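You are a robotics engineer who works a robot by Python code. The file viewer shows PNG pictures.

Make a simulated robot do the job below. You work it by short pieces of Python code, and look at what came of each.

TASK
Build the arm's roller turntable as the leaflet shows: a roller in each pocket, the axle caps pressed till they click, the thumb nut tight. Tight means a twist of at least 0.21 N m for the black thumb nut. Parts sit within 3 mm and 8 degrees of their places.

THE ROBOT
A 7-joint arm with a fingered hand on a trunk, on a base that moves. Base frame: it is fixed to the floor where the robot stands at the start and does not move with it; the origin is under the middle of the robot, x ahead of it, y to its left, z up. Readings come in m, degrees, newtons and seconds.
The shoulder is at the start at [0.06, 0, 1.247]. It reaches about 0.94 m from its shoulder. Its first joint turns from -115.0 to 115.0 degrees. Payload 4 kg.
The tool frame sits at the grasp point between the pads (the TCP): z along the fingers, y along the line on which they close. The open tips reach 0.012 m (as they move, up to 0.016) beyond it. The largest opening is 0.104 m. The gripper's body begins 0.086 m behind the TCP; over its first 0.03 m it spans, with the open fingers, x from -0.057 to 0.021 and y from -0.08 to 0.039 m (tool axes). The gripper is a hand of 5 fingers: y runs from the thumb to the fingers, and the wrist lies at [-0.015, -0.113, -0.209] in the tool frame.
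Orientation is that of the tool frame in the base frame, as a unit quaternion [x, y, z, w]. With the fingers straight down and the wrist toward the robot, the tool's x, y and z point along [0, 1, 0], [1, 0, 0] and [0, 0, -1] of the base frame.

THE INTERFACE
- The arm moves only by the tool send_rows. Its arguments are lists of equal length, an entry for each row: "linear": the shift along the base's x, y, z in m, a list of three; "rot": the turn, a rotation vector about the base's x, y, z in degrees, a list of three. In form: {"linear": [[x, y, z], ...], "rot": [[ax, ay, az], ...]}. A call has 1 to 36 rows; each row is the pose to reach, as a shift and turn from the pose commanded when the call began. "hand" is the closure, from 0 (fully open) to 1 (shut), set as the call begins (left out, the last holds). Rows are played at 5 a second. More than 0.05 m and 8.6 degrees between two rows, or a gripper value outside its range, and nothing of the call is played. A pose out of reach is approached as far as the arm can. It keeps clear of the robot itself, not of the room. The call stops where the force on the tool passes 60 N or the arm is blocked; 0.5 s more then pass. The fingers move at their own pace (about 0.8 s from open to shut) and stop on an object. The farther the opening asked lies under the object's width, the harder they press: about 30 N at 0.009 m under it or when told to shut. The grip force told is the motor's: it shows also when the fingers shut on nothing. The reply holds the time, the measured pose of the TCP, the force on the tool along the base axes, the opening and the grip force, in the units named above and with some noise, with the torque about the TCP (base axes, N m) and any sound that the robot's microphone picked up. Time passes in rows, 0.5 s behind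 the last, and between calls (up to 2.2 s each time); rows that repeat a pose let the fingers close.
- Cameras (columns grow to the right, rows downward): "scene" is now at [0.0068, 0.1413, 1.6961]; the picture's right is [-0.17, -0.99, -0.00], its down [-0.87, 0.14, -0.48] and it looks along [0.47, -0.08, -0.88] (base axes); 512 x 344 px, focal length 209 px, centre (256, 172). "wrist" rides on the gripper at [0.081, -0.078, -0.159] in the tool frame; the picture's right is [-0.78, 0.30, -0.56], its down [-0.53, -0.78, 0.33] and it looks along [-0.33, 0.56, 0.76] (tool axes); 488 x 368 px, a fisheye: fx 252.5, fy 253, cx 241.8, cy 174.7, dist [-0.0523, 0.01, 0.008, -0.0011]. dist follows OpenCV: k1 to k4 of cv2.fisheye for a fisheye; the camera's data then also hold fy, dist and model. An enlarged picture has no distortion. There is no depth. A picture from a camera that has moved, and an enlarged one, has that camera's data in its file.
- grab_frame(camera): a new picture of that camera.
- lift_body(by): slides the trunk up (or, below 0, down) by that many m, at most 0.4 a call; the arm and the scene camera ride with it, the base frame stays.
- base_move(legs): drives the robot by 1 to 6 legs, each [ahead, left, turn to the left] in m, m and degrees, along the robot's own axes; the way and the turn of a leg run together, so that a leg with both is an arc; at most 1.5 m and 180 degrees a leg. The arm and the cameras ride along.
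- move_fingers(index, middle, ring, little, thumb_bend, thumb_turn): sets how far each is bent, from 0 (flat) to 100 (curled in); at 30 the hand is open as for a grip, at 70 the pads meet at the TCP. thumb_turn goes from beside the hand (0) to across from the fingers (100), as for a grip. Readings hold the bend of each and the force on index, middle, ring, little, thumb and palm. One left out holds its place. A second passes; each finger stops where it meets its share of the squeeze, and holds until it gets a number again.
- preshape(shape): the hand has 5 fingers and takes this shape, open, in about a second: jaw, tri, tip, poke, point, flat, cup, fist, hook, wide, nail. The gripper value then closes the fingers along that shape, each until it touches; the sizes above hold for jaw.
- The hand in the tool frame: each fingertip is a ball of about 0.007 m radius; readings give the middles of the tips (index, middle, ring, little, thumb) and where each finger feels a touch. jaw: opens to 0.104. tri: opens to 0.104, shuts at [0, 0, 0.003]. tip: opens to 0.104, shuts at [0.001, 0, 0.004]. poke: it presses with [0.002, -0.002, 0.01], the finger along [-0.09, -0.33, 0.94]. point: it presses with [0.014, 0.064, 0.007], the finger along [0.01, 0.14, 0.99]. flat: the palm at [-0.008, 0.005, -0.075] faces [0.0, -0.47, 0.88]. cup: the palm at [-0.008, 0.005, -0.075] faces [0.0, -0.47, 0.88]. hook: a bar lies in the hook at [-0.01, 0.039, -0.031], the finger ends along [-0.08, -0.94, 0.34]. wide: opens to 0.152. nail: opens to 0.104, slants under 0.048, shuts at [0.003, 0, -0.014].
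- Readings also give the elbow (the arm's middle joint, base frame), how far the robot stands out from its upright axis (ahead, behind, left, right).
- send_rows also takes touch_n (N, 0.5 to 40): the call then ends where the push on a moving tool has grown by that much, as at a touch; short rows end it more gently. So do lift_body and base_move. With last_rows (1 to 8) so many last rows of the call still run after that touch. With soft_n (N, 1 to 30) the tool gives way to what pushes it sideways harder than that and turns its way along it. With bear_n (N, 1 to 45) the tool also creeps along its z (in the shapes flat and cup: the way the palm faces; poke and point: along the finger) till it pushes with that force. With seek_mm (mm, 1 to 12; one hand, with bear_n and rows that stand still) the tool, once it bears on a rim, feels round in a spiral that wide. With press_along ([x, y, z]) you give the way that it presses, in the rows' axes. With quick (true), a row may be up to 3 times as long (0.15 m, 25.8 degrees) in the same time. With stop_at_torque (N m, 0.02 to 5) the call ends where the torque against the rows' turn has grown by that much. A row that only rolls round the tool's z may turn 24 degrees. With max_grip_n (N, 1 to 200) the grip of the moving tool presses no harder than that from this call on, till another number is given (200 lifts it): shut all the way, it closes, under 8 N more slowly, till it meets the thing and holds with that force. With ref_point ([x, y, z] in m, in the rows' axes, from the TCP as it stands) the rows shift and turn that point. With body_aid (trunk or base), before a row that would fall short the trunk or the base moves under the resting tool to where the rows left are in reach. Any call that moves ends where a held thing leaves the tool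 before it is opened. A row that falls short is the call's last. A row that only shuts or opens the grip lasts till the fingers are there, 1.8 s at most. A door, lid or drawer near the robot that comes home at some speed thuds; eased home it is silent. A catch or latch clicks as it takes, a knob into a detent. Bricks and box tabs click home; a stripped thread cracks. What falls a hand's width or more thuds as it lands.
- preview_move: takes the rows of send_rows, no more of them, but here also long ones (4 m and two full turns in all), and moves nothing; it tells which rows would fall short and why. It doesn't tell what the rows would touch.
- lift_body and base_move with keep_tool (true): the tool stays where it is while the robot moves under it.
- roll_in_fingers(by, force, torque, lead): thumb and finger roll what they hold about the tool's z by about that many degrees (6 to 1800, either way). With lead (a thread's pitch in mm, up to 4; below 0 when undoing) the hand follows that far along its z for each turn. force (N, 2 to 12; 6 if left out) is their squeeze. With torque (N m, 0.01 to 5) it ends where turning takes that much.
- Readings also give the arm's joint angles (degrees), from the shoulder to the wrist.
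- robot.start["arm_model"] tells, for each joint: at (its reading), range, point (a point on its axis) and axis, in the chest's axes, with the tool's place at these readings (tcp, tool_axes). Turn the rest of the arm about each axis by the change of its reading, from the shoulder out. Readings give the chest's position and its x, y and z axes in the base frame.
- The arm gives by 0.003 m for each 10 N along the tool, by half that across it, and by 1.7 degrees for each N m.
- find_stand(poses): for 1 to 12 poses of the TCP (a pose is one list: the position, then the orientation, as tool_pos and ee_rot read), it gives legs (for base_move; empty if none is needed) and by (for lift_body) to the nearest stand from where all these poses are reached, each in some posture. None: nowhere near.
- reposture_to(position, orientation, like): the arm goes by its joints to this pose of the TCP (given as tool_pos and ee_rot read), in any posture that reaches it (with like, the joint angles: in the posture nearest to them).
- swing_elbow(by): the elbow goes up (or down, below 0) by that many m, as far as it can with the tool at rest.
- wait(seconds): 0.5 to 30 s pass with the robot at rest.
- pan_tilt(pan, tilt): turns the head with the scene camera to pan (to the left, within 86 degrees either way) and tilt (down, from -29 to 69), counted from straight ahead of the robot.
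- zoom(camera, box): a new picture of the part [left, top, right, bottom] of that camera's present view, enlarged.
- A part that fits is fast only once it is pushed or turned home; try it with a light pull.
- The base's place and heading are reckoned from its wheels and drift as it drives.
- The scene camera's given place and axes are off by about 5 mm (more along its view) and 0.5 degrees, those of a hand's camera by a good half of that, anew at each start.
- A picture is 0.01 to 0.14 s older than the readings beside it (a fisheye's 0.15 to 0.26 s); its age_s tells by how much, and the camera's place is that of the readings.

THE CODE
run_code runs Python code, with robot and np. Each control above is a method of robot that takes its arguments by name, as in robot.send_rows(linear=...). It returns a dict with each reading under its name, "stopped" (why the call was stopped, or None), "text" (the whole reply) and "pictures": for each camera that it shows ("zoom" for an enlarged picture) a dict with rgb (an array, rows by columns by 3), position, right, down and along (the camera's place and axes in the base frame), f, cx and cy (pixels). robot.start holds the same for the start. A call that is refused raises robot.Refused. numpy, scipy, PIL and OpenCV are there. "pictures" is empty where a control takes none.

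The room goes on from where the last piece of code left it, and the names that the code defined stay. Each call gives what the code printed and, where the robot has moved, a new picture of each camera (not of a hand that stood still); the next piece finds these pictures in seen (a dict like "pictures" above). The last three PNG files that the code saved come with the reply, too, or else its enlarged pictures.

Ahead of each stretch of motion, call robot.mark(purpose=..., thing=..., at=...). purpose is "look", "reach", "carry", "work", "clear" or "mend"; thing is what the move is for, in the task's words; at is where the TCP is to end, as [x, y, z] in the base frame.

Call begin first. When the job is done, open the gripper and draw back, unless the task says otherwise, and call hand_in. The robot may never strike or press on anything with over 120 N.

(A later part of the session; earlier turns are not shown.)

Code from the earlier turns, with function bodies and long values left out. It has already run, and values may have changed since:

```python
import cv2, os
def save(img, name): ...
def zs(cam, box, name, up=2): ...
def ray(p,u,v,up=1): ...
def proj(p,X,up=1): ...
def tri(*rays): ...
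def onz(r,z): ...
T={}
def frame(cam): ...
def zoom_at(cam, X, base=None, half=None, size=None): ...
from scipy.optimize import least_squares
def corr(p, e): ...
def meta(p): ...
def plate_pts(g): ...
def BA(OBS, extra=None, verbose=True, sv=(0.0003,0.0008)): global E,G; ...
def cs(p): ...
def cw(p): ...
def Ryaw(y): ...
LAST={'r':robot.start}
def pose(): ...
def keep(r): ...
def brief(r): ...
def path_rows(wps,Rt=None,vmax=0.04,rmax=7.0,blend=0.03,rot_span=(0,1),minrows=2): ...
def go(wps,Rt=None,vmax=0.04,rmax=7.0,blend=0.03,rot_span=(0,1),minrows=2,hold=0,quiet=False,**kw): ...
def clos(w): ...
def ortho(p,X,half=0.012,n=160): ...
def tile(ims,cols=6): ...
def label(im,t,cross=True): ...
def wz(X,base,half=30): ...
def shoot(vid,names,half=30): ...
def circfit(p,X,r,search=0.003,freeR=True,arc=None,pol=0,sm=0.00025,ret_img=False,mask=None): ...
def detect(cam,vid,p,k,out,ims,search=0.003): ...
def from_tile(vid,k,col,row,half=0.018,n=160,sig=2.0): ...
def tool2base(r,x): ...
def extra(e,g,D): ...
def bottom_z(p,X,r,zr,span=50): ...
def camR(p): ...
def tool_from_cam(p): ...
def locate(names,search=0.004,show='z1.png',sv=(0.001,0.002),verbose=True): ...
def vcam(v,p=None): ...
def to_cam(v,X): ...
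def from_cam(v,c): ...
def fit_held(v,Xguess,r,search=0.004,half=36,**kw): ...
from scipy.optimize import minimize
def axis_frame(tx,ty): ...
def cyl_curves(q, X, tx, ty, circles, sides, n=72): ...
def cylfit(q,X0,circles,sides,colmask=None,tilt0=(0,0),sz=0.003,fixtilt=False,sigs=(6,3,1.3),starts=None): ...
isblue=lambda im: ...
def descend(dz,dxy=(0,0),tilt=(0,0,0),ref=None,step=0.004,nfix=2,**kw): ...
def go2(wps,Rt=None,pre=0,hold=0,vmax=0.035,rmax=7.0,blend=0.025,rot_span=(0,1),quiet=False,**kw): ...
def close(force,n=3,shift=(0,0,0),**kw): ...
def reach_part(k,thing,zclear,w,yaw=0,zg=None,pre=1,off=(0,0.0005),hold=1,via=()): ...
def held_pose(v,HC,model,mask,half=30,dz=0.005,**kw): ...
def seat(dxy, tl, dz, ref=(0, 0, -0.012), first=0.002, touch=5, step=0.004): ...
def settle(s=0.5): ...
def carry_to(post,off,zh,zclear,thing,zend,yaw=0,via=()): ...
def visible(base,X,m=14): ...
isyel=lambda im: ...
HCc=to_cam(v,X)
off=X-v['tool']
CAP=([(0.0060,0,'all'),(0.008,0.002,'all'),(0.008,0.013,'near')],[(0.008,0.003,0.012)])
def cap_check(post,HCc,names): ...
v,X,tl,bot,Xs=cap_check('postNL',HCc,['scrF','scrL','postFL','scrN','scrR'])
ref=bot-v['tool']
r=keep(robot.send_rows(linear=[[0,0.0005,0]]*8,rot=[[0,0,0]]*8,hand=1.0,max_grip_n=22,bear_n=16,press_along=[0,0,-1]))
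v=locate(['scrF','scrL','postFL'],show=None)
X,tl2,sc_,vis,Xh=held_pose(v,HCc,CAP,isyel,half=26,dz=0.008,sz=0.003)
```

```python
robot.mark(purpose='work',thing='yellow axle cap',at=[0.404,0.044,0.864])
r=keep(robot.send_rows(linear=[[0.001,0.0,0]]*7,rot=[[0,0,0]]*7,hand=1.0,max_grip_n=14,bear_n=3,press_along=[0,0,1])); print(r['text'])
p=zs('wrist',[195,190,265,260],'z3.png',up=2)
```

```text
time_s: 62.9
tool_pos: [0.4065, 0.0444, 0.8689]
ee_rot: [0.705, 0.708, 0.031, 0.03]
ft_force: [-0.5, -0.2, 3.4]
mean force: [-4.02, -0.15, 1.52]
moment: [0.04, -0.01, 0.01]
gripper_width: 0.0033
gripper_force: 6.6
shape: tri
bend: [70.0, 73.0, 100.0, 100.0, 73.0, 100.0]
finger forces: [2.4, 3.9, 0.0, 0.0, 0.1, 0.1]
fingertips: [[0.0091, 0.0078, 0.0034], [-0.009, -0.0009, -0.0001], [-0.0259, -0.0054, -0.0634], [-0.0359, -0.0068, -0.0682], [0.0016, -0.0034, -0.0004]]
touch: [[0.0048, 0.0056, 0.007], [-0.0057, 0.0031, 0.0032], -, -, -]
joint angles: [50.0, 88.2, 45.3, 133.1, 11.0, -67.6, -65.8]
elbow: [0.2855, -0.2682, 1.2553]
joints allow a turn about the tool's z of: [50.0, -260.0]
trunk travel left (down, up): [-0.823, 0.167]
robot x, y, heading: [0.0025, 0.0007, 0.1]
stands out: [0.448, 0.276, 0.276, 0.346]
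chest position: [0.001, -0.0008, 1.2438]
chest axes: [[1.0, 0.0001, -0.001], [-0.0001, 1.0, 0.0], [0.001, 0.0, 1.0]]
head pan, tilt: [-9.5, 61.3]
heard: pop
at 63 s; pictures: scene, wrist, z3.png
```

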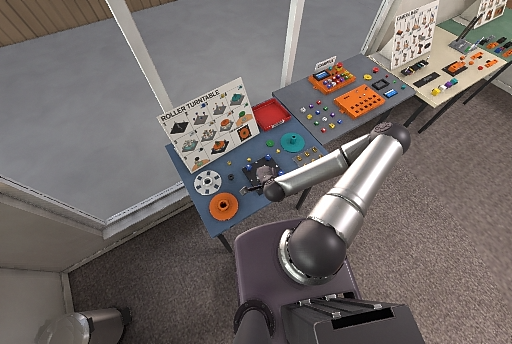

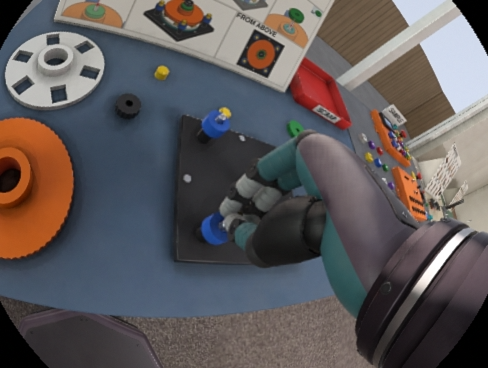

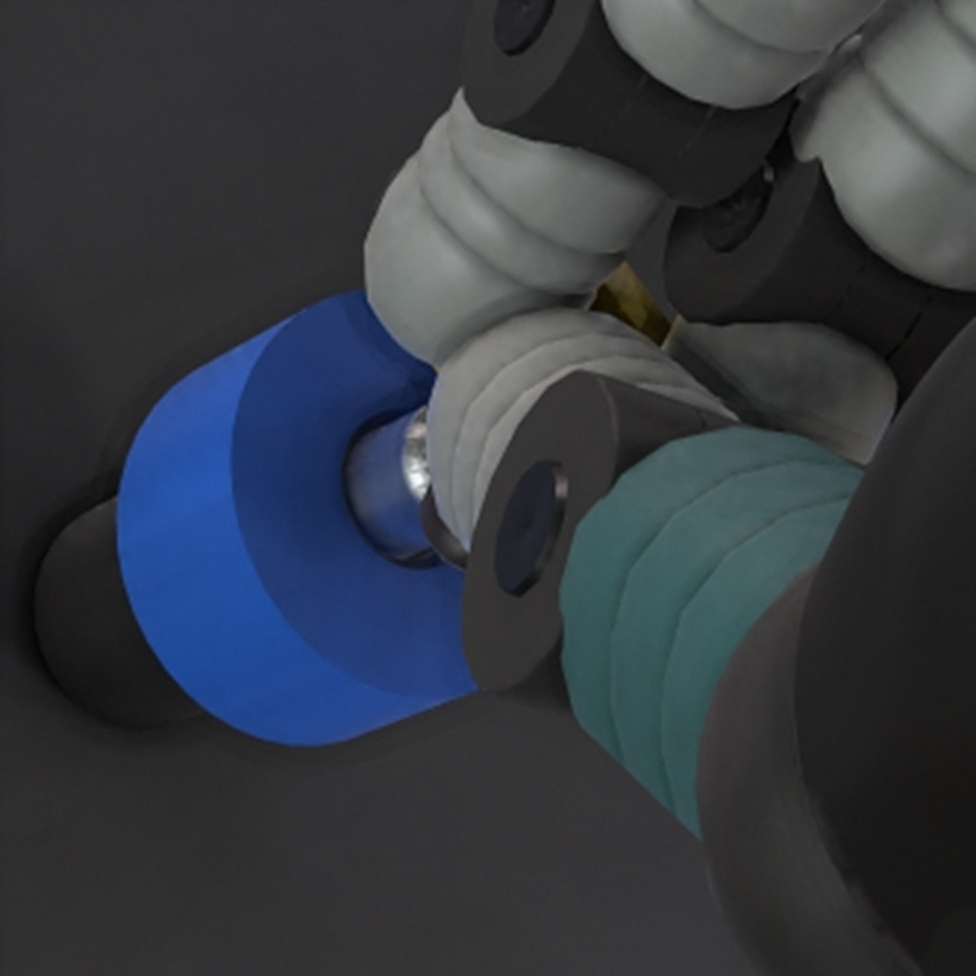

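```python
bs,_=frame('scene')
p=zoom_at('scene',np.array([0.406,0.044,0.86]),cs(bs),half=22)
save(cv2.resize(p['rgb'],None,fx=2,fy=2,interpolation=cv2.INTER_CUBIC),'z1.png')
pw=robot.zoom(camera='wrist',box=[222,195,262,235])['pictures']['zoom']
im=(255*(pw['rgb']/255.)**0.6).astype(np.uint8)
save(cv2.resize(im,None,fx=2,fy=2,interpolation=cv2.INTER_CUBIC),'z2.png')
v=locate(['scrF','scrL','postFL'],show=None)
rr_=LAST['r']
for t in rr_['fingertips']: print(v['tool']+v['R'].apply(t))
for t in rr_['touch']:
    if t is not None: print('touch',v['tool']+v['R'].apply(t))
```

```text
view 25 {'scrF': 0.2, 'scrL': 0.2, 'postFL': 0.2}
  reply [0.4065, 0.0444, 0.8689] cam-given [0.405  0.0428 0.8684] [ 0.08 -4.8   0.3 ] pnp [0.4056 0.0434 0.869 ] [ 0.1  -4.86  0.32]
[0.4136 0.0525 0.8663]
[0.4047 0.0344 0.869 ]
[0.395  0.0173 0.9317]
[0.3932 0.0073 0.9363]
[0.4022 0.0449 0.8691]
touch [0.4117 0.0482 0.8625]
touch [0.409  0.0377 0.8661]
at 63 s; pictures: z1.png, z2.png
```

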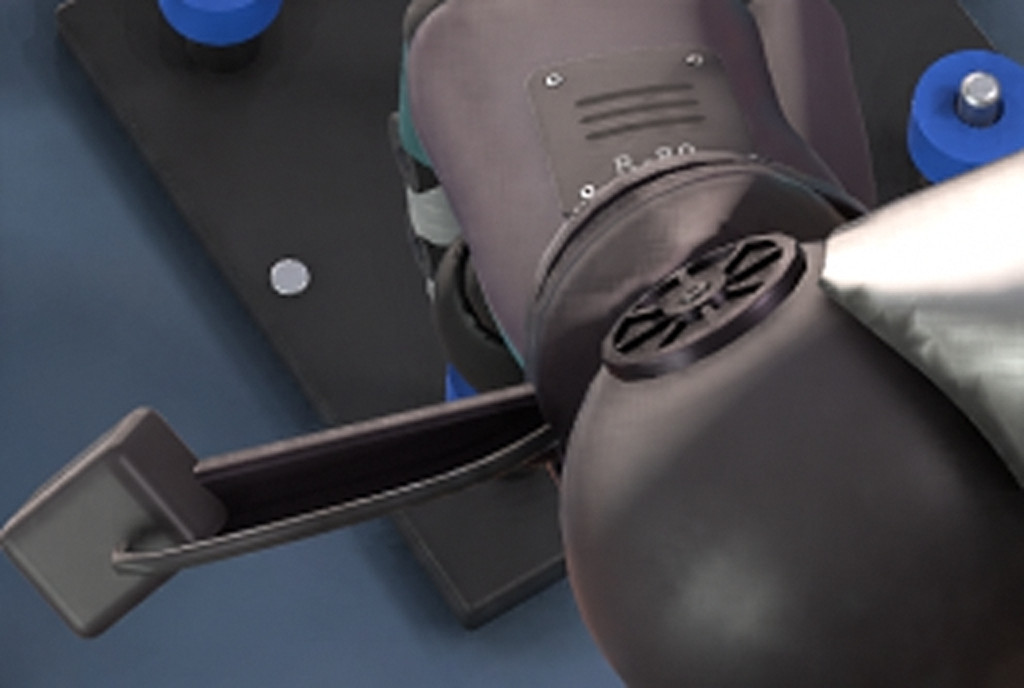

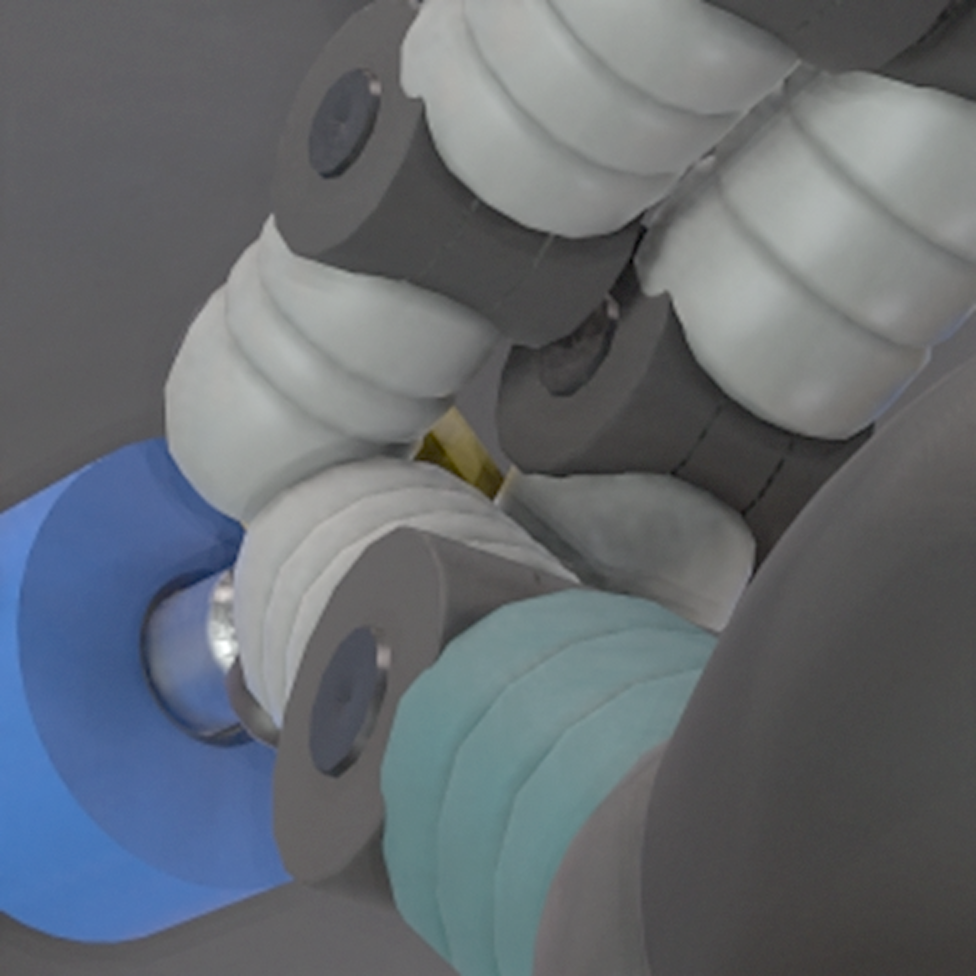

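```python
q=vcam(v,pw)
for uv in [(455,410),(500,495),(415,457)]:
    print([onz(ray(q,*uv,up=2),z) for z in (0.852,0.858,0.864)])
robot.mark(purpose='mend',thing='yellow axle cap',at=[0.4065,0.0444,0.8689])
r=keep(robot.move_fingers(thumb_bend=56)); print(r['text'])
pw=robot.zoom(camera='wrist',box=[200,185,270,255])['pictures']['zoom']
im=(255*(pw['rgb']/255.)**0.75).astype(np.uint8)
save(cv2.resize(im,None,fx=2,fy=2,interpolation=cv2.INTER_CUBIC),'z2.png')
```

```text
[array([0.4273, 0.0347, 0.852 ]), array([0.4234, 0.0378, 0.858 ]), array([0.4194, 0.0409, 0.864 ])]
[array([0.4239, 0.0301, 0.852 ]), array([0.4201, 0.0334, 0.858 ]), array([0.4162, 0.0366, 0.864 ])]
[array([0.423 , 0.0364, 0.852 ]), array([0.4192, 0.0394, 0.858 ]), array([0.4154, 0.0424, 0.864 ])]
time_s: 63.8
tool_pos: [0.4064, 0.0442, 0.869]
ee_rot: [0.705, 0.708, 0.032, 0.029]
ft_force: [0.3, 1.1, 2.6]
mean force: [-0.16, 1.08, 2.82]
moment: [0.06, -0.01, -0.02]
gripper_width: 0.0195
gripper_force: 3.5
shape: fingers
bend: [70.0, 73.0, 99.0, 100.0, 58.0, 100.0]
finger forces: [3.4, 3.1, 0.1, 0.1, 0.0, 0.0]
fingertips: [[0.0086, 0.0068, 0.0031], [-0.0099, -0.0022, -0.0006], [-0.0246, -0.0063, -0.0618], [-0.036, -0.0064, -0.0671], [-0.0024, -0.0265, 0.0028]]
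touch: [[0.005, 0.008, 0.0108], [-0.0051, 0.0039, 0.0052], -, -, -]
joint angles: [50.0, 88.2, 45.3, 133.1, 11.0, -67.6, -65.8]
elbow: [0.2855, -0.2682, 1.2553]
trunk travel left (down, up): [-0.823, 0.167]
robot x, y, heading: [0.0024, 0.0007, 0.1]
stands out: [0.447, 0.276, 0.276, 0.346]
chest position: [0.0009, -0.0008, 1.2438]
chest axes: [[1.0, 0.0, -0.001], [0.0, 1.0, 0.0], [0.001, 0.0, 1.0]]
head pan, tilt: [-9.5, 61.3]
at 64 s; pictures: scene, wrist, z2.png
```

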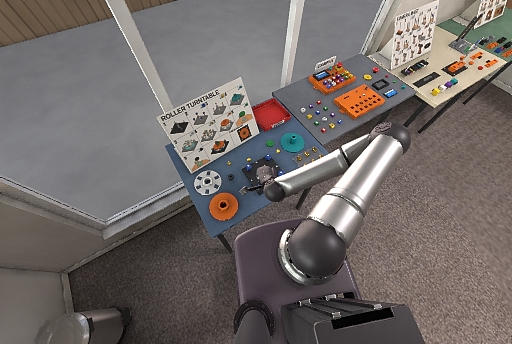

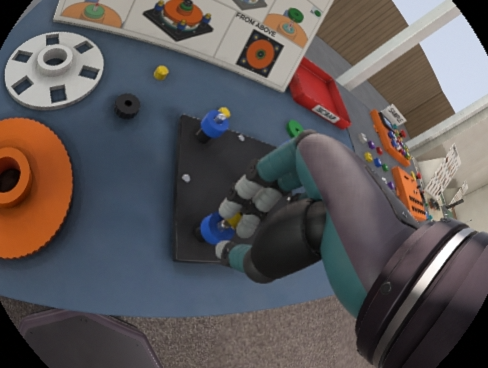

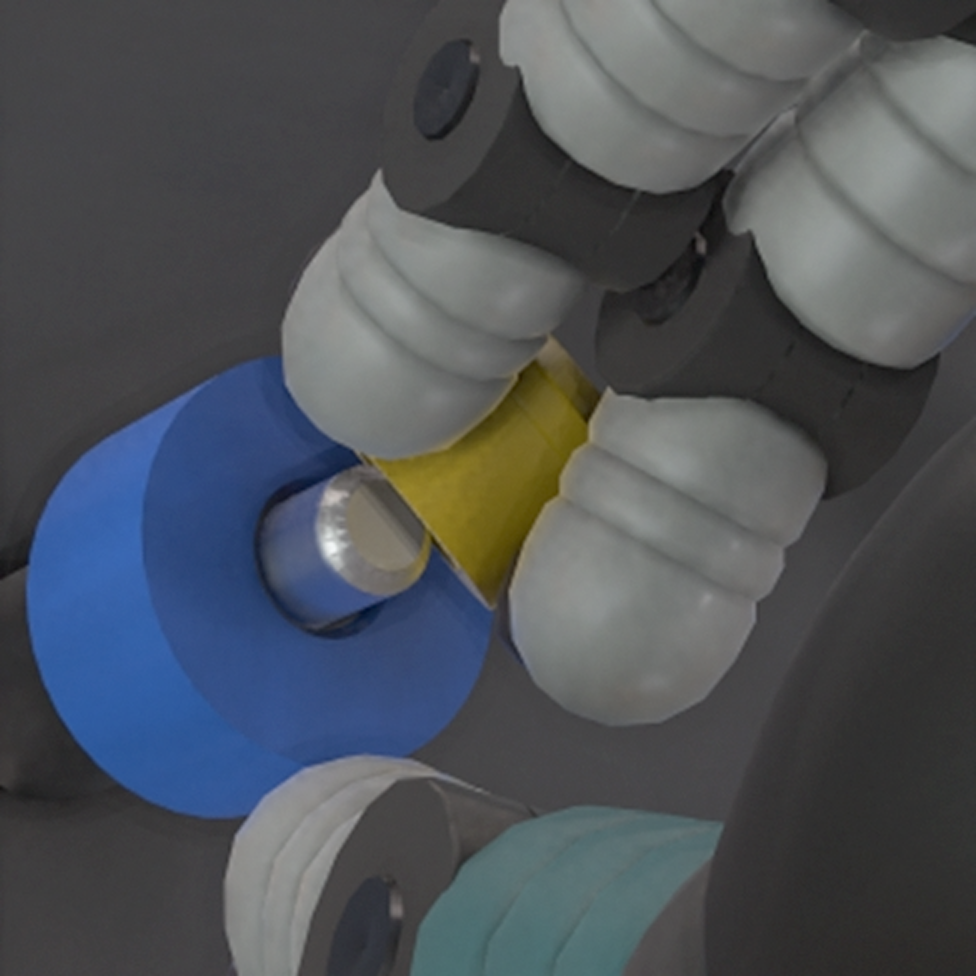

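```python
v=locate(['scrF','scrL','postFL'],show=None)
q=vcam(v,pw)
# manual edge points (2x px): bottom face edge-on, seam, chamfer lines, side silhouette
def cap_pts(x):
    B=x[:3]; th,az=x[3],x[4]
    a=np.array([np.sin(th)*np.cos(az),np.sin(th)*np.sin(az),np.cos(th)])
    e1=np.cross(a,[0,0,1.]); e1/=np.linalg.norm(e1); e2=np.cross(e1,a)
    return B,a,e1,e2
ang=np.linspace(0,2*np.pi,361)
def circ(x,r,h):
    B,a,e1,e2=cap_pts(x); return B+h*a+r*(np.cos(ang)[:,None]*e1+np.sin(ang)[:,None]*e2)
def near(x,r,h):
    c=circ(x,r,h); B,a,e1,e2=cap_pts(x); n=c-(B+h*a); return c[np.einsum('ij,ij->i',n,q['position']-c)>-0.0002]
man={(0.008,0.0):[(368,457),(400,494),(430,531),(460,568),(490,606)],(0.008,0.008):[(514,400),(535,424),(556,450)],(0.008,0.011):[(537,361),(562,388),(586,420)]}
top=[(552,337),(575,360),(598,387)]
def res(x):
    r=[]
    for (rad,h),pts in man.items():
        uv=proj(q,near(x,rad,h),2)
        r+=[np.min(np.linalg.norm(uv-p_,axis=1))/3 for p_ in pts]
    uv=proj(q,circ(x,0.006,0.013),2); r+=[np.min(np.linalg.norm(uv-p_,axis=1))/4 for p_ in top]
    c=circ(x,0.008,0); uv=proj(q,c,2); d=np.array([122,149.]);d/=np.linalg.norm(d)
    r.append((np.max(uv@d)-np.array([492,609])@d)/3)
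    r.append((c[:,2].min()-0.8501)/0.0003)
    return np.array(r)
s=least_squares(res,np.array([0.409,0.041,0.8565,np.radians(55),np.radians(-25)]),x_scale=[.001,.001,.001,.05,.05],diff_step=None,method='trf',jac='3-point')
s=minimize(lambda x:(res(x*[.001,.001,.001,.05,.05])**2).sum(),s.x/[.001,.001,.001,.05,.05],method='Nelder-Mead',options=dict(initial_simplex=np.r_[[s.x/[.001,.001,.001,.05,.05]],s.x/[.001,.001,.001,.05,.05]+np.eye(5)],maxfev=3000))
xc=s.x*[.001,.001,.001,.05,.05]; print(xc[:3],np.degrees(xc[3:]),s.fun,res(xc).round(1))
B,a,e1,e2=cap_pts(xc); c=circ(xc,0.008,0); low=c[c[:,2].argmin()]; print('low rim',low,np.linalg.norm(low[:2]-[0.4057,0.0442]),'com',B+0.007*a,'top',B+0.013*a)
im=cv2.resize((255*(pw['rgb']/255.)**0.75).astype(np.uint8),None,fx=2,fy=2,interpolation=cv2.INTER_CUBIC)
for rad,h in [(0.008,0),(0.008,0.008),(0.008,0.011),(0.006,0.013)]:
    for u in proj(q,circ(xc,rad,h),2)[::4]: cv2.circle(im,(int(u[0]),int(u[1])),1,(255,0,0),-1)
for z,rad in [(0.8563,0.004),(0.858,0.0026),(0.850,0.013)]:
    for u in proj(q,np.c_[0.4057+rad*np.cos(ang),0.0442+rad*np.sin(ang),np.full(361,z)],2)[::5]: cv2.circle(im,(int(u[0]),int(u[1])),1,(0,255,0),-1)
save(im,'z1.png')
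for t in LAST['r']['fingertips']: print(v['tool']+v['R'].apply(t))
```

```text
view 26 {'scrF': 0.2, 'scrL': 0.2, 'postFL': 0.3}
  reply [0.4064, 0.0442, 0.869] cam-given [0.4049 0.0427 0.8685] [ 0.09 -4.83  0.29] pnp [0.4057 0.0426 0.8693] [ 0.08 -4.89  0.29]
[0.4076 0.0429 0.8572] [ 60.357  -21.3536] 24.422986147994543 [0.8 1.3 1.7 1.6 0.2 2.2 2.3 2.3 0.3 0.2 0.5 0.4 0.1 0.1 0.  0.5]
low rim [0.4113 0.0414 0.8502] 0.006233474184260226 com [0.4133 0.0407 0.8607] top [0.4181 0.0388 0.8636]
[0.4127 0.0512 0.8668]
[0.4035 0.0327 0.8697]
[0.3942 0.0178 0.9303]
[0.3937 0.0064 0.9356]
[0.3795 0.04   0.8643]
at 64 s; pictures: z1.png
```

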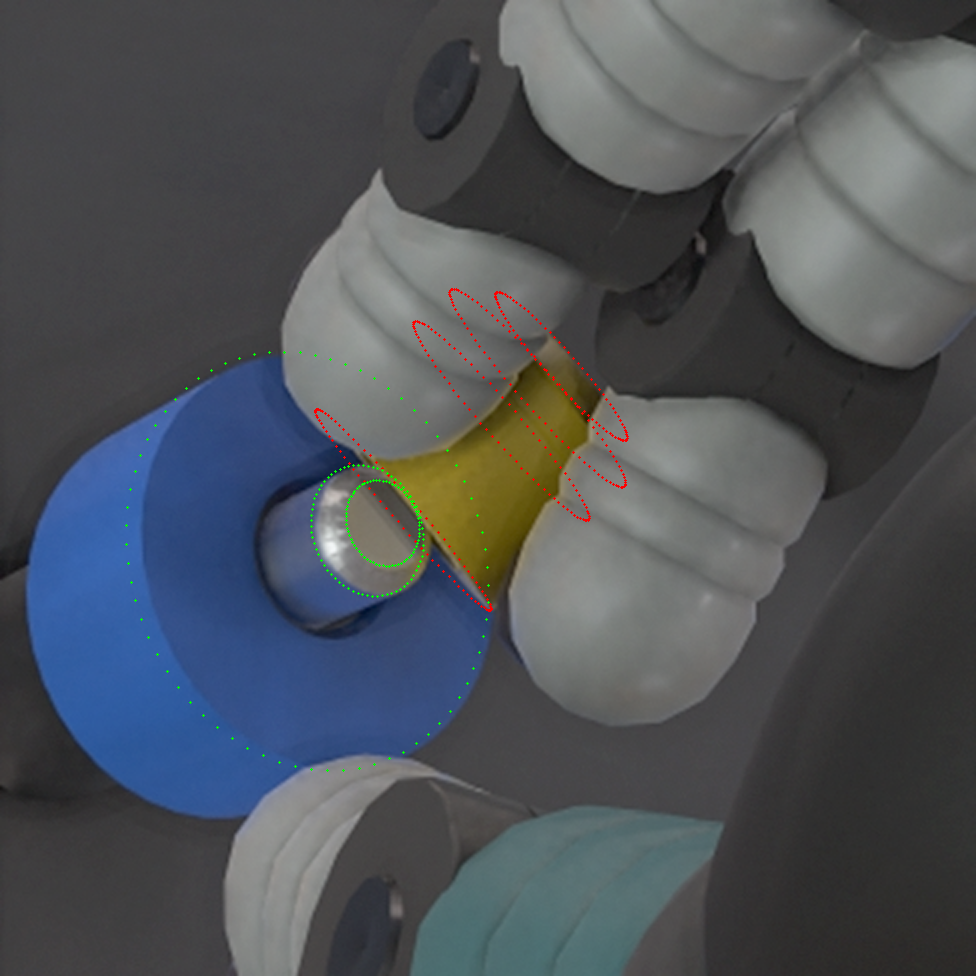

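```python
def look_cap(name='z2.png',box=(200,185,270,255),g=0.75):
    pw=robot.zoom(camera='wrist',box=list(box))['pictures']['zoom']
    im=(255*(pw['rgb']/255.)**g).astype(np.uint8)
    save(cv2.resize(im,None,fx=2,fy=2,interpolation=cv2.INTER_CUBIC),name); return pw
u=np.array([0.93,-0.36,0])
robot.mark(purpose='mend',thing='yellow axle cap',at=[0.4036,0.0453,0.869])
L=[list(-u*d) for d in (0.001,0.002,0.003,0.003,0.003,0.003,0.003)]
r=keep(robot.send_rows(linear=L,rot=[[0,0,0]]*len(L))); brief(r); print(r['fingertips'],r['bend'])
pw=look_cap()
```

```text
t 65.4 pos [0.404  0.0451 0.8693] rot [ 0.08 -4.94  0.24] F [0.1, 0.5, 1.8] M [-0.02, 0.01, 0.0] w 0.0186 gf 1.6 ff [1.1, 1.5, 0.1, 0.1, 0.1, 0.1] stopped None
    mean force : [0.67, 0.97, 2.17]
    touch : [[0.0039, 0.0074, 0.0112], [-0.0061, 0.0074, 0.0048], None, None, None]
    joints allow a turn about the tool's z of : [50.0, -260.0]
[[0.008, 0.0053, 0.0027], [-0.0091, -0.0016, 0.0012], [-0.0246, -0.0063, -0.0618], [-0.036, -0.0064, -0.0671], [-0.0024, -0.0265, 0.0028]] [71.0, 73.0, 99.0, 100.0, 58.0, 100.0]
at 66 s; pictures: scene, wrist, z2.png
```

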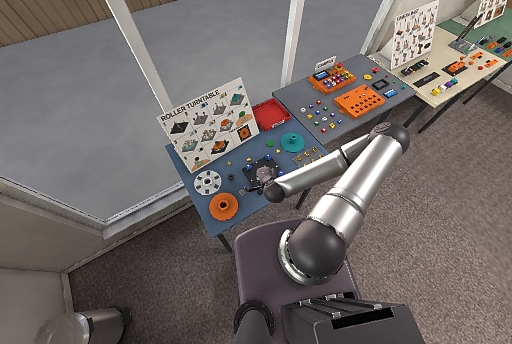

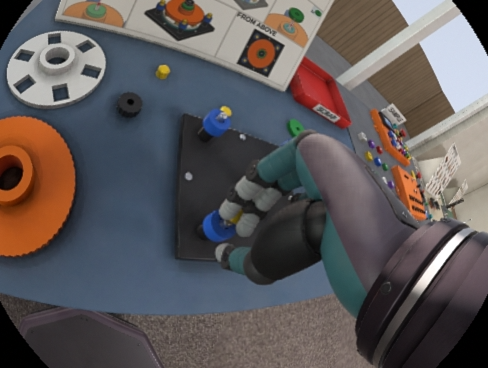

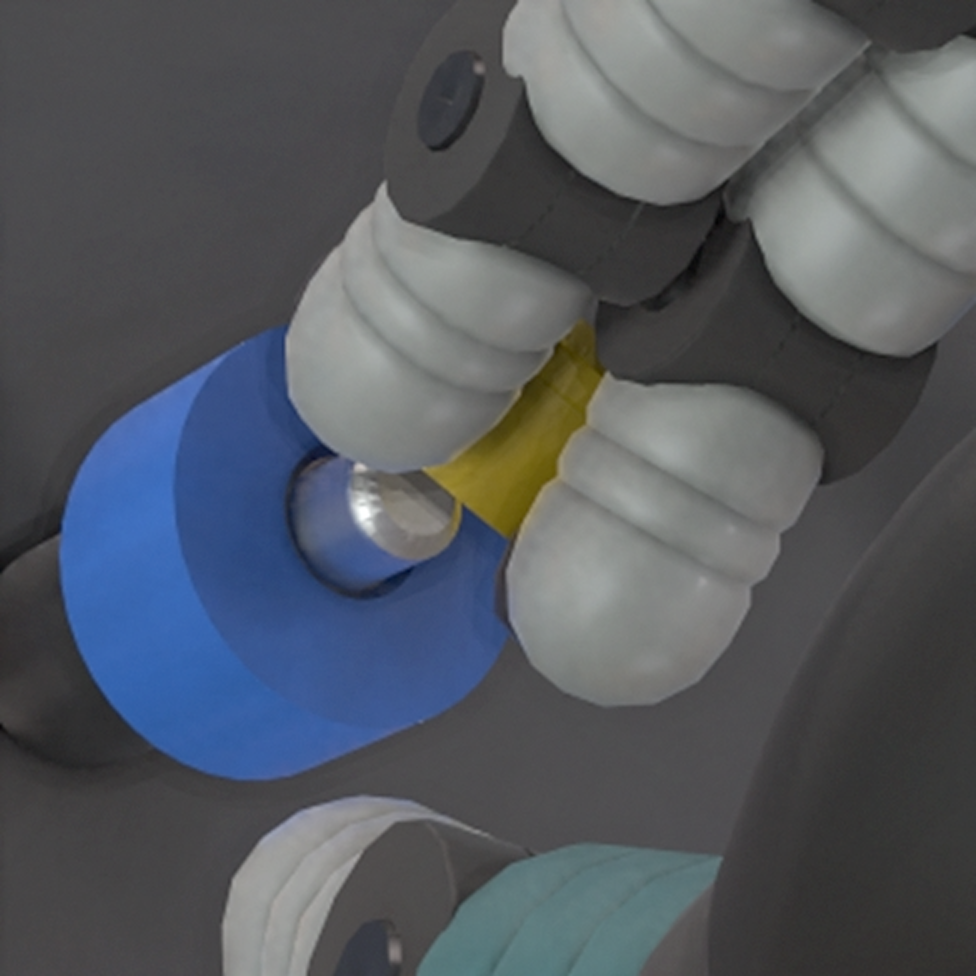

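```python
v=locate(['scrF','scrL','postFL'],show=None)
q=vcam(v,pw)
g=cv2.resize((255*(pw['rgb']/255.)**0.6).astype(np.uint8),None,fx=2,fy=2,interpolation=cv2.INTER_CUBIC)
pz2=robot.zoom(camera='wrist',box=[222,200,252,230])['pictures']['zoom']
print(pz2['f'],pw['f'])
g=cv2.resize((255*(pz2['rgb']/255.)**0.6).astype(np.uint8),None,fx=2,fy=2,interpolation=cv2.INTER_CUBIC); save(g,'z1.png')
```

```text
view 27 {'scrF': 0.4, 'scrL': 0.0, 'postFL': 0.8}
  reply [0.404, 0.0451, 0.8693] cam-given [0.4023 0.0442 0.8686] [-0.07 -4.9   0.16] pnp [0.4028 0.0439 0.8688] [-0.06 -4.92  0.18]
1820.5 1664.0
at 66 s; pictures: z1.png
```

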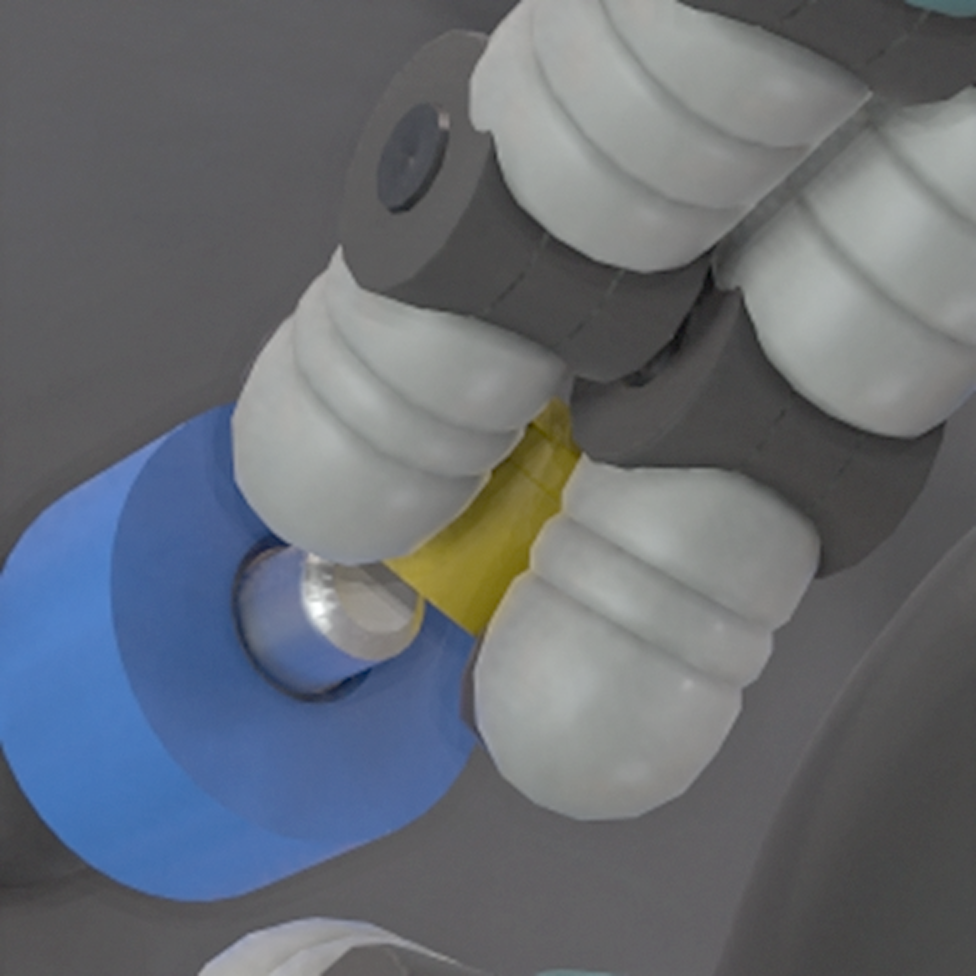

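```python
q=vcam(v,pz2)
man={(0.008,0.0):[(384,562),(426,599),(474,636)],(0.008,0.008):[(510,460),(534,478),(560,495)],(0.008,0.011):[(531,423),(554,439),(578,455)]}
tips=[v['tool']+v['R'].apply(t) for t in LAST['r']['fingertips'][:2]]
tch=[v['tool']+v['R'].apply(t) for t in LAST['r']['touch'][:2]]
print(tips,tch)
def res(x):
    r=[]
    for (rad,h),pts in man.items():
        uv=proj(q,near(x,rad,h),2)
        r+=[np.min(np.linalg.norm(uv-p_,axis=1))/4 for p_ in pts]
    c=circ(x,0.008,0); r.append((c[:,2].min()-0.8501)/0.0003)
    B,a,e1,e2=cap_pts(x)
    for t in tch:
        d=t-B; r.append((np.linalg.norm(d-(d@a)*a)-0.0075)/0.001)
    return np.array(r)
S_=np.array([.001,.001,.001,.05,.05])
for th0,az0 in [(60,-20),(50,-10),(75,-5),(45,-5),(65,5)]:
    x0=np.array([0.4076,0.0429,0.8572,np.radians(th0),np.radians(az0)])/S_
    for _ in range(2):
        s=minimize(lambda x:(res(x*S_)**2).sum(),x0,method='Nelder-Mead',options=dict(initial_simplex=np.r_[[x0],x0+np.eye(5)],maxfev=1500)); x0=s.x
    xc=s.x*S_; B,a,e1,e2=cap_pts(xc); c=circ(xc,0.008,0); low=c[c[:,2].argmin()]
    print(xc[:3],np.degrees(xc[3:]).round(1),round(s.fun,2),'low',low,np.linalg.norm(low[:2]-[0.4057,0.0442]).round(4))
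```

```text
[array([0.4083, 0.0519, 0.8666]), array([0.4013, 0.0348, 0.8675])] [array([0.4111, 0.0478, 0.8583]), array([0.4106, 0.0378, 0.8647])]
[0.4078 0.0414 0.8567] [57.1 -5.3] 23.7 low [0.4121 0.041  0.85  ] 0.0071
[0.4079 0.0411 0.8567] [56.5 -5.1] 23.81 low [0.4123 0.0407 0.85  ] 0.0074
[0.4075 0.0415 0.8568] [58.6 -5.4] 23.66 low [0.4116 0.0411 0.85  ] 0.0067
[0.4078 0.0414 0.8567] [57.1 -5.3] 23.7 low [0.4121 0.041  0.85  ] 0.0071
[0.4075 0.0414 0.8568] [58.2 -5.2] 23.67 low [0.4117 0.041  0.85  ] 0.0068
at 66 s; pictures: none, as the robot has not moved
```

```python
robot.mark(purpose='mend',thing='yellow axle cap',at=[0.402,0.0465,0.8683])
L=[[0,0.0007,-0.0004],[-0.0003,0.0013,-0.0007],[-0.0012,0.0013,-0.0009]]+[[-0.0022,0.0013,-0.001]]*5
r=keep(robot.send_rows(linear=L,rot=[[0,0,0]]*len(L))); brief(r); print(r['fingertips'],r['bend'])
pz2=look_cap('z1.png',(222,200,252,230),0.6)
v=locate(['scrF','scrL','postFL'],show=None)
```

```text
t 67.4 pos [0.3996 0.0456 0.8678] rot [ 0.24 -4.78  0.24] F [0.4, 0.1, 1.7] M [-0.03, -0.02, 0.01] w 0.0164 gf 0.9 ff [0.1, 1.2, 0.1, 0.0, 0.0, 0.0] stopped None
    mean force : [-0.35, -0.23, 0.88]
    touch : [None, [-0.0062, 0.0063, 0.005], None, None, None]
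    joints allow a turn about the tool's z of : [40.0, -270.0]
[[0.0083, 0.0043, 0.0015], [-0.0091, -0.0002, 0.0011], [-0.0246, -0.0063, -0.0618], [-0.036, -0.0064, -0.0671], [-0.0024, -0.0265, 0.0028]] [71.0, 72.0, 99.0, 100.0, 58.0, 100.0]
view 28 {'scrF': 0.4, 'scrL': 0.5, 'postFL': 0.1}
  reply [0.3996, 0.0456, 0.8678] cam-given [0.4014 0.0448 0.8673] [ 0.01 -4.87  0.26] pnp [0.4009 0.0448 0.8676] [ 0.01 -4.88  0.2 ]
at 67 s; pictures: scene, wrist, z1.png
```

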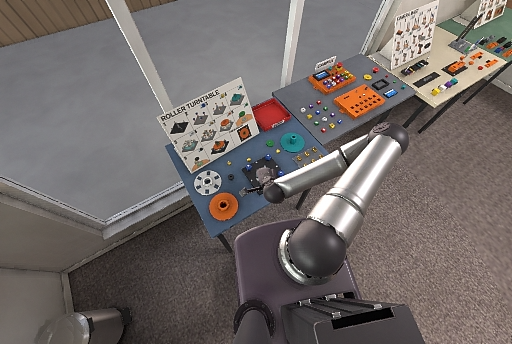

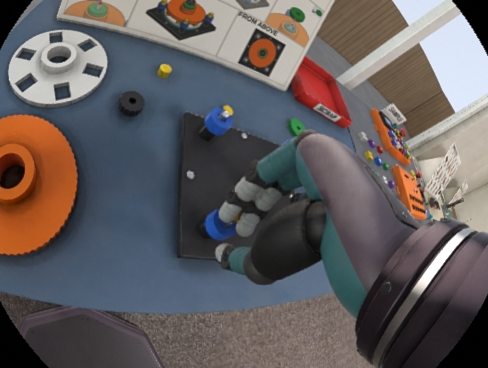

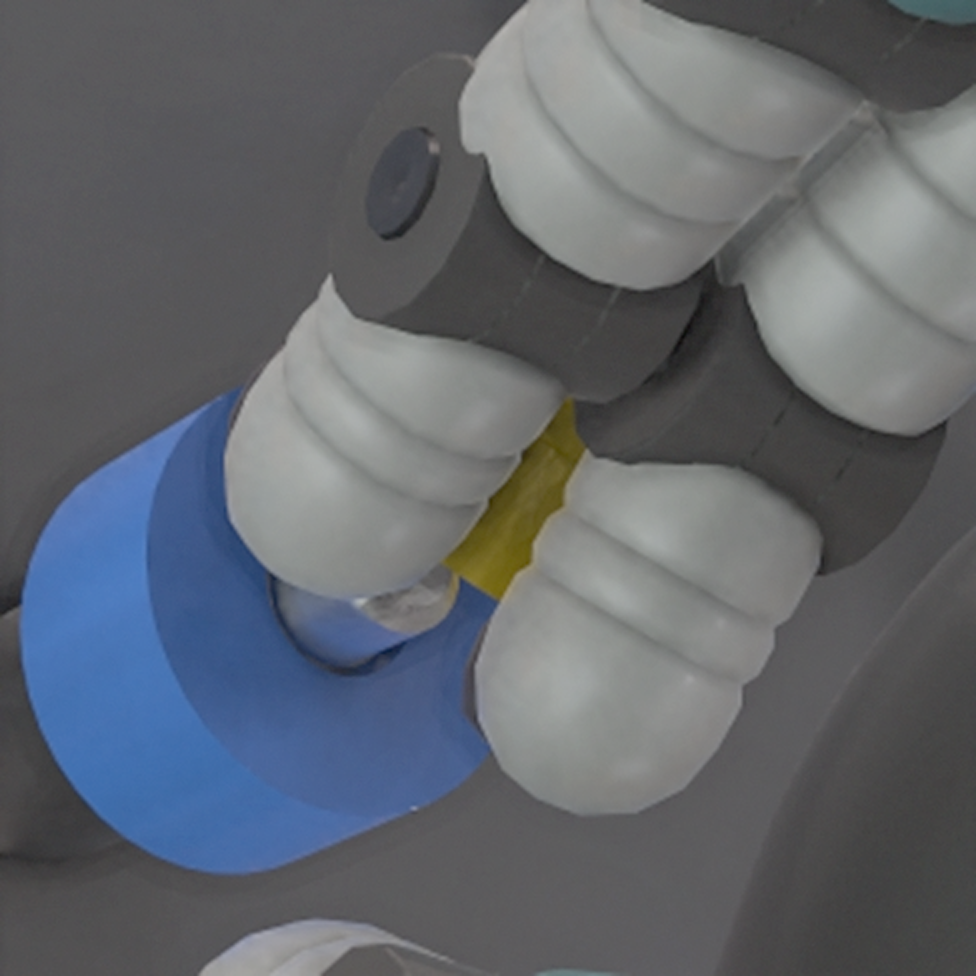

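```python
q=vcam(v,pz2)
man={(0.008,0.0):[(444,563),(472,582),(499,601)],(0.008,0.008):[(541,438),(558,449),(576,461)]}
tips=[v['tool']+v['R'].apply(t) for t in LAST['r']['fingertips'][:2]]
tch=[v['tool']+v['R'].apply(t) for t in LAST['r']['touch'][:2] if t is not None]
print(tips,tch)
ang=np.linspace(0,2*np.pi,2881)
for y0 in (0.041,0.0425,0.044,0.0455,0.047):
  def res2(x): return np.r_[res(x),(x[1]-y0)/0.0001]
  x0=np.array([0.4076,y0,0.8572,np.radians(57),np.radians(5)])/S_
  for _ in range(2):
        s=minimize(lambda x:(res2(x*S_)**2).sum(),x0,method='Nelder-Mead',options=dict(initial_simplex=np.r_[[x0],x0+np.eye(5)],maxfev=700)); x0=s.x
  xc=s.x*S_; B,a,e1,e2=cap_pts(xc); c=circ(xc,0.008,0); low=c[c[:,2].argmin()]
  print(xc[:3],np.degrees(xc[3:]).round(1),round(s.fun,2),res(xc).round(1),'low',low,np.linalg.norm(low[:2]-[0.4057,0.0442]).round(4),[np.linalg.norm((t-B)-((t-B)@a)*a).round(4) for t in tips])
```

```text
[array([0.4053, 0.0531, 0.8665]), array([0.4009, 0.0357, 0.8665])] [array([0.4077, 0.0386, 0.8632])]
[0.408  0.041  0.8566] [55.2 -3. ] 11.33 [ 1.3  1.2  1.3  1.1  1.2  1.4 -0.2 -1.5] low [0.4126 0.0408 0.85  ] 0.0077 [np.float64(0.0156), np.float64(0.0133)]
[0.4076 0.0425 0.8568] [57.4 -2.9] 9.3 [ 1.1  1.1  1.3  1.1  1.2  1.3 -0.  -1. ] low [0.4119 0.0423 0.8501] 0.0065 [np.float64(0.0143), np.float64(0.0136)]
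[0.4072 0.044  0.857 ] [59.3 -2.8] 8.23 [ 1.1  1.1  1.2  1.   1.2  1.4  0.2 -0.2] low [0.4113 0.0438 0.8502] 0.0056 [np.float64(0.013), np.float64(0.0141)]
[0.4072 0.0455 0.8572] [59.9 -3.6] 9.66 [1.3 1.1 1.  0.9 1.2 1.6 0.5 0.8] low [0.4112 0.0452 0.8503] 0.0056 [np.float64(0.0119), np.float64(0.0149)]
[0.4066 0.0469 0.8576] [62.  -1.2] 17.68 [1.3 1.3 1.1 0.9 1.2 2.1 1.6 1.8] low [0.4103 0.0468 0.8506] 0.0053 [np.float64(0.0105), np.float64(0.0154)]
at 67 s; pictures: none, as the robot has not moved
```

```python
robot.mark(purpose='mend',thing='yellow axle cap',at=[0.408,0.045,0.8683])
L=[[0.001,-0.0004,0],[0.002,-0.0008,0],[0.003,-0.001,0.0001],[0.004,-0.001,0.0002]]+[[0.005,-0.001,0.0003]]*5
r=keep(robot.send_rows(linear=L,rot=[[0,0,0]]*len(L))); brief(r); print(r['fingertips'],r['bend'])
pz2=look_cap('z1.png',(222,200,252,230),0.6)
v=locate(['scrF','scrL','postFL'],show=None)
print([v['tool']+v['R'].apply(t) for t in LAST['r']['fingertips'][:2]],[v['tool']+v['R'].apply(t) for t in LAST['r'].get('touch',[])[:2] if t is not None])
```

```text
t 69.3 pos [0.4042 0.045  0.8685] rot [ 0.24 -4.78  0.24] F [-1.5, 0.8, 2.1] M [-0.03, 0.02, 0.0] w 0.0158 gf 1.3 ff [0.2, 2.9, 0.1, 0.0, 0.0, 0.1] stopped None
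    mean force : [-1.06, 0.01, 2.4]
    touch : [None, [-0.0049, 0.0039, 0.0059], None, None, None]
    joints allow a turn about the tool's z of : [50.0, -260.0]
[[0.0077, 0.0025, 0.0022], [-0.01, -0.0017, 0.0005], [-0.0246, -0.0063, -0.0618], [-0.036, -0.0064, -0.0671], [-0.0024, -0.0265, 0.0028]] [71.0, 73.0, 99.0, 100.0, 58.0, 100.0]
view 29 {'scrF': 0.3, 'scrL': 0.1, 'postFL': 0.6}
  reply [0.4042, 0.045, 0.8685] cam-given [0.4041 0.0442 0.8673] [-0.07 -4.85  0.22] pnp [0.4053 0.0439 0.8681] [-0.05 -4.88  0.22]
[array([0.408 , 0.0516, 0.8661]), array([0.4037, 0.0339, 0.8674])] [array([0.4097, 0.039 , 0.8625])]
at 69 s; pictures: scene, wrist, z1.png
```

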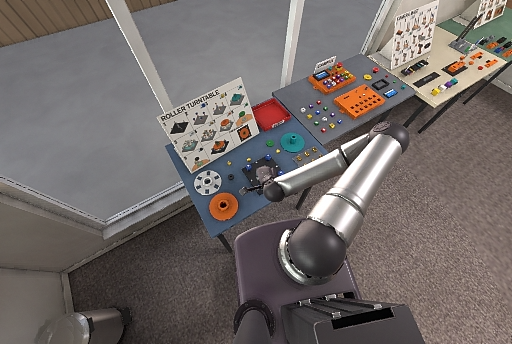

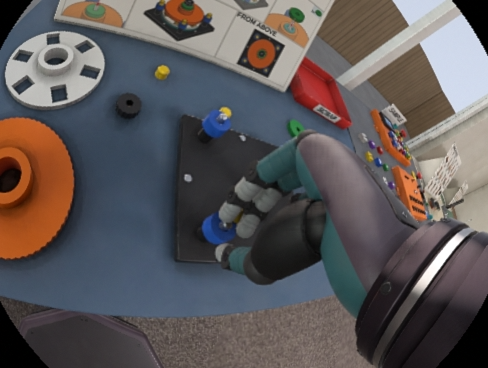

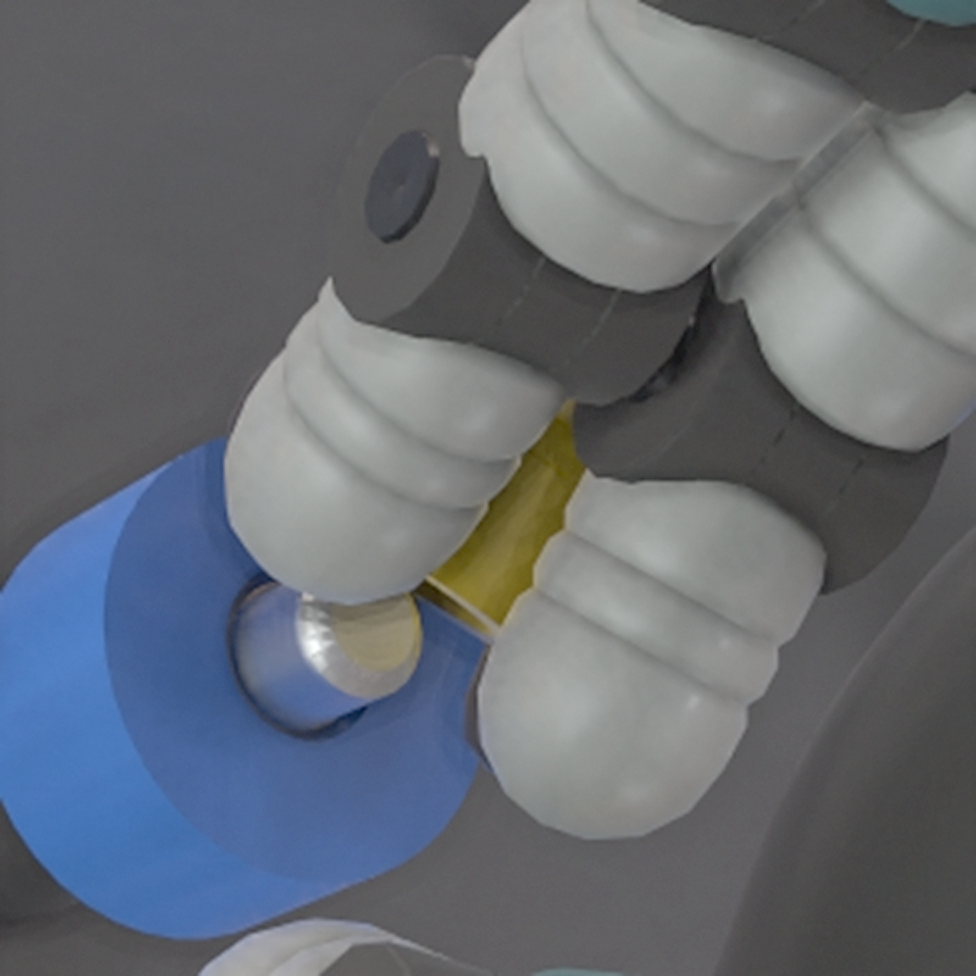

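```python
q=vcam(v,pz2)
def in_tool(uv,xt):
    o,d=ray(q,*uv,up=2); o=v['R'].inv().apply(o-v['tool']); d=v['R'].inv().apply(d)
    return o+d*(xt-o[0])/d[0]
print('DIP idx',in_tool((402,185),0.0155),in_tool((402,185),0.0145),'tip idx',in_tool((345,482),0.0082),'tip mid',in_tool((612,705),-0.0097))
dist=np.linalg.norm(v['tool']-q['position']); print('r idx',118/2/q['f']*0.192,'r mid',133/2/q['f']*0.2)
man={(0.008,0.0):[(428,578),(464,602),(499,626)],(0.008,0.0084):[(545,434),(565,448),(585,462)]}
tips=[v['tool']+v['R'].apply(t) for t in LAST['r']['fingertips'][:2]]
tch=[v['tool']+v['R'].apply(t) for t in LAST['r']['touch'][:2] if t is not None]
def far(x,r,h):
    c=circ(x,r,h); B,a,e1,e2=cap_pts(x); n=c-(B+h*a); return c[np.einsum('ij,ij->i',n,q['position']-c)<0]
for y0 in (0.041,0.0425,0.044,0.0455):
  def res2(x):
      uv=proj(q,far(x,0.008,0),2)
      return np.r_[res(x),(x[1]-y0)/0.0001,[np.min(np.linalg.norm(uv-p_,axis=1))/4 for p_ in [(418,594),(492,642)]]]
  x0=np.array([0.409,y0,0.8572,np.radians(66),np.radians(8)])/S_
  for _ in range(2):
        s=minimize(lambda x:(res2(x*S_)**2).sum(),x0,method='Nelder-Mead',options=dict(initial_simplex=np.r_[[x0],x0+np.eye(5)],maxfev=700)); x0=s.x
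  xc=s.x*S_; B,a,e1,e2=cap_pts(xc); c=circ(xc,0.008,0); low=c[c[:,2].argmin()]
  print(xc[:3],np.degrees(xc[3:]).round(1),round(s.fun,2),res2(xc).round(1),'low',low,np.linalg.norm(low[:2]-[0.4057,0.0442]).round(4),[np.linalg.norm((t-B)-((t-B)@a)*a).round(4) for t in tips])
```

```text
DIP idx [ 0.0155  0.0133 -0.0075] [ 0.0145  0.0147 -0.0052] tip idx [0.0082 0.002  0.0023] tip mid [-0.0097 -0.0024 -0.0004]
r idx 0.0062224663553968685 r mid 0.007305685251304587
[0.4103 0.041  0.8572] [ 62.7 -11.6] 81.26 [ 4.6  3.3  1.8  3.   3.5  4.2 -0.1 -2.3  0.2  1.3  0.5] low [0.4139 0.0403 0.8501] 0.0091 [np.float64(0.014), np.float64(0.0141)]
[0.4107 0.0425 0.8572] [ 62.3 -14.8] 76.63 [ 5.2  3.1  0.7  2.3  3.2  4.3  0.1 -1.6  0.1  1.4  0.8] low [0.4143 0.0416 0.8501] 0.009 [np.float64(0.013), np.float64(0.015)]
[0.4111 0.044  0.8574] [ 62.7 -17.8] 74.36 [ 5.7  2.8  1.   1.5  2.9  4.5  0.6 -0.7 -0.1  1.1  0.4] low [0.4146 0.0429 0.8503] 0.009 [np.float64(0.012), np.float64(0.016)]
[0.4103 0.0454 0.8582] [ 64.8 -13.8] 93.86 [ 5.4  2.8  1.6  2.   3.3  4.9  3.  -0.3 -1.4  0.1  2.2] low [0.4136 0.0445 0.851 ] 0.0079 [np.float64(0.0103), np.float64(0.0161)]
at 69 s; pictures: none, as the robot has not moved
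```

```python
ang=np.linspace(0,2*np.pi,241)
def seg_d(uv,p_):
    a=uv[:-1]; b=uv[1:]; d=b-a; ok=np.linalg.norm(d,axis=1)<30
    t=np.clip(((p_-a)*d).sum(1)/((d*d).sum(1)+1e-9),0,1); D=np.linalg.norm(a+t[:,None]*d-p_,axis=1); return D[ok].min() if ok.any() else 99
def cost(x,man,farpts):
    c=0
    for (rad,h),pts in man.items():
        uv=proj(q,near(x,rad,h),2); c+=sum((seg_d(uv,np.array(p_))/4)**2 for p_ in pts)
    if farpts:
        uv=proj(q,far(x,0.008,0),2); c+=sum((seg_d(uv,np.array(p_))/6)**2 for p_ in farpts)
    return c
from scipy.optimize import minimize_scalar
out=[]
for y0 in (0.041,0.043,0.045):
  best=[]
  for th in range(52,92,4):
    for az in range(-12,28,4):
        f=lambda bx:cost(np.array([bx,y0,0.8501+0.008*np.sin(np.radians(th)),np.radians(th),np.radians(az)]),man,[(418,594),(492,642)])
        s=minimize_scalar(f,bounds=(0.405,0.416),method='bounded',options=dict(xatol=5e-5)); best.append((round(s.fun,1),th,az,round(s.x,4)))
  print(y0,sorted(best)[:5])
```

```text
0.041 [(np.float64(75.9), 64, -8, np.float64(0.4101)), (np.float64(77.5), 64, -12, np.float64(0.4101)), (np.float64(77.6), 64, -4, np.float64(0.4101)), (np.float64(78.0), 68, 4, np.float64(0.4095)), (np.float64(80.1), 68, 0, np.float64(0.4095))]
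0.043 [(np.float64(75.0), 64, -12, np.float64(0.4105)), (np.float64(76.6), 64, -8, np.float64(0.4103)), (np.float64(80.7), 64, -4, np.float64(0.4102)), (np.float64(81.8), 60, -12, np.float64(0.4111)), (np.float64(83.8), 68, 0, np.float64(0.4095))]
0.045 [(np.float64(87.1), 64, -12, np.float64(0.4109)), (np.float64(89.2), 64, -8, np.float64(0.4107)), (np.float64(93.3), 68, -4, np.float64(0.4099)), (np.float64(93.5), 64, -4, np.float64(0.4104)), (np.float64(93.5), 68, -8, np.float64(0.4101))]
at 69 s; pictures: none, as the robot has not moved
```

```python
man={(0.008,0.0):[(428,578),(464,602),(499,626)]}
for y0 in (0.041,0.043,0.045):
  best=[]
  for th in range(56,92,3):
    for az in range(-12,28,3):
        f=lambda bx:cost(np.array([bx,y0,0.8501+0.008*np.sin(np.radians(th)),np.radians(th),np.radians(az)]),man,[(418,594),(492,642)])
        s=minimize_scalar(f,bounds=(0.405,0.416),method='bounded',options=dict(xatol=5e-5)); best.append((round(float(s.fun),1),th,az,round(float(s.x),4)))
  print(y0,sorted(best)[:5])
crop=pz2['rgb'][180:340,180:340].astype(float); crop=(255*(crop/crop.max())**0.6).astype(np.uint8)
save(cv2.resize(crop,None,fx=6,fy=6,interpolation=cv2.INTER_CUBIC),'z1.png')
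```

```text
0.041 [(0.4, 62, -6, 0.4096), (1.0, 62, -3, 0.4096), (2.4, 65, 0, 0.4092), (2.9, 62, -9, 0.4097), (3.3, 65, -3, 0.4092)]
0.043 [(1.0, 62, -6, 0.4098), (1.7, 62, -3, 0.4097), (1.9, 65, 0, 0.4092), (2.1, 65, -3, 0.4093), (3.2, 62, -9, 0.41)]
0.045 [(3.7, 65, 0, 0.4092), (3.8, 65, -3, 0.4094), (5.7, 62, -3, 0.4098), (6.2, 62, -6, 0.41), (6.6, 65, -6, 0.4096)]
at 69 s; pictures: z1.png
```

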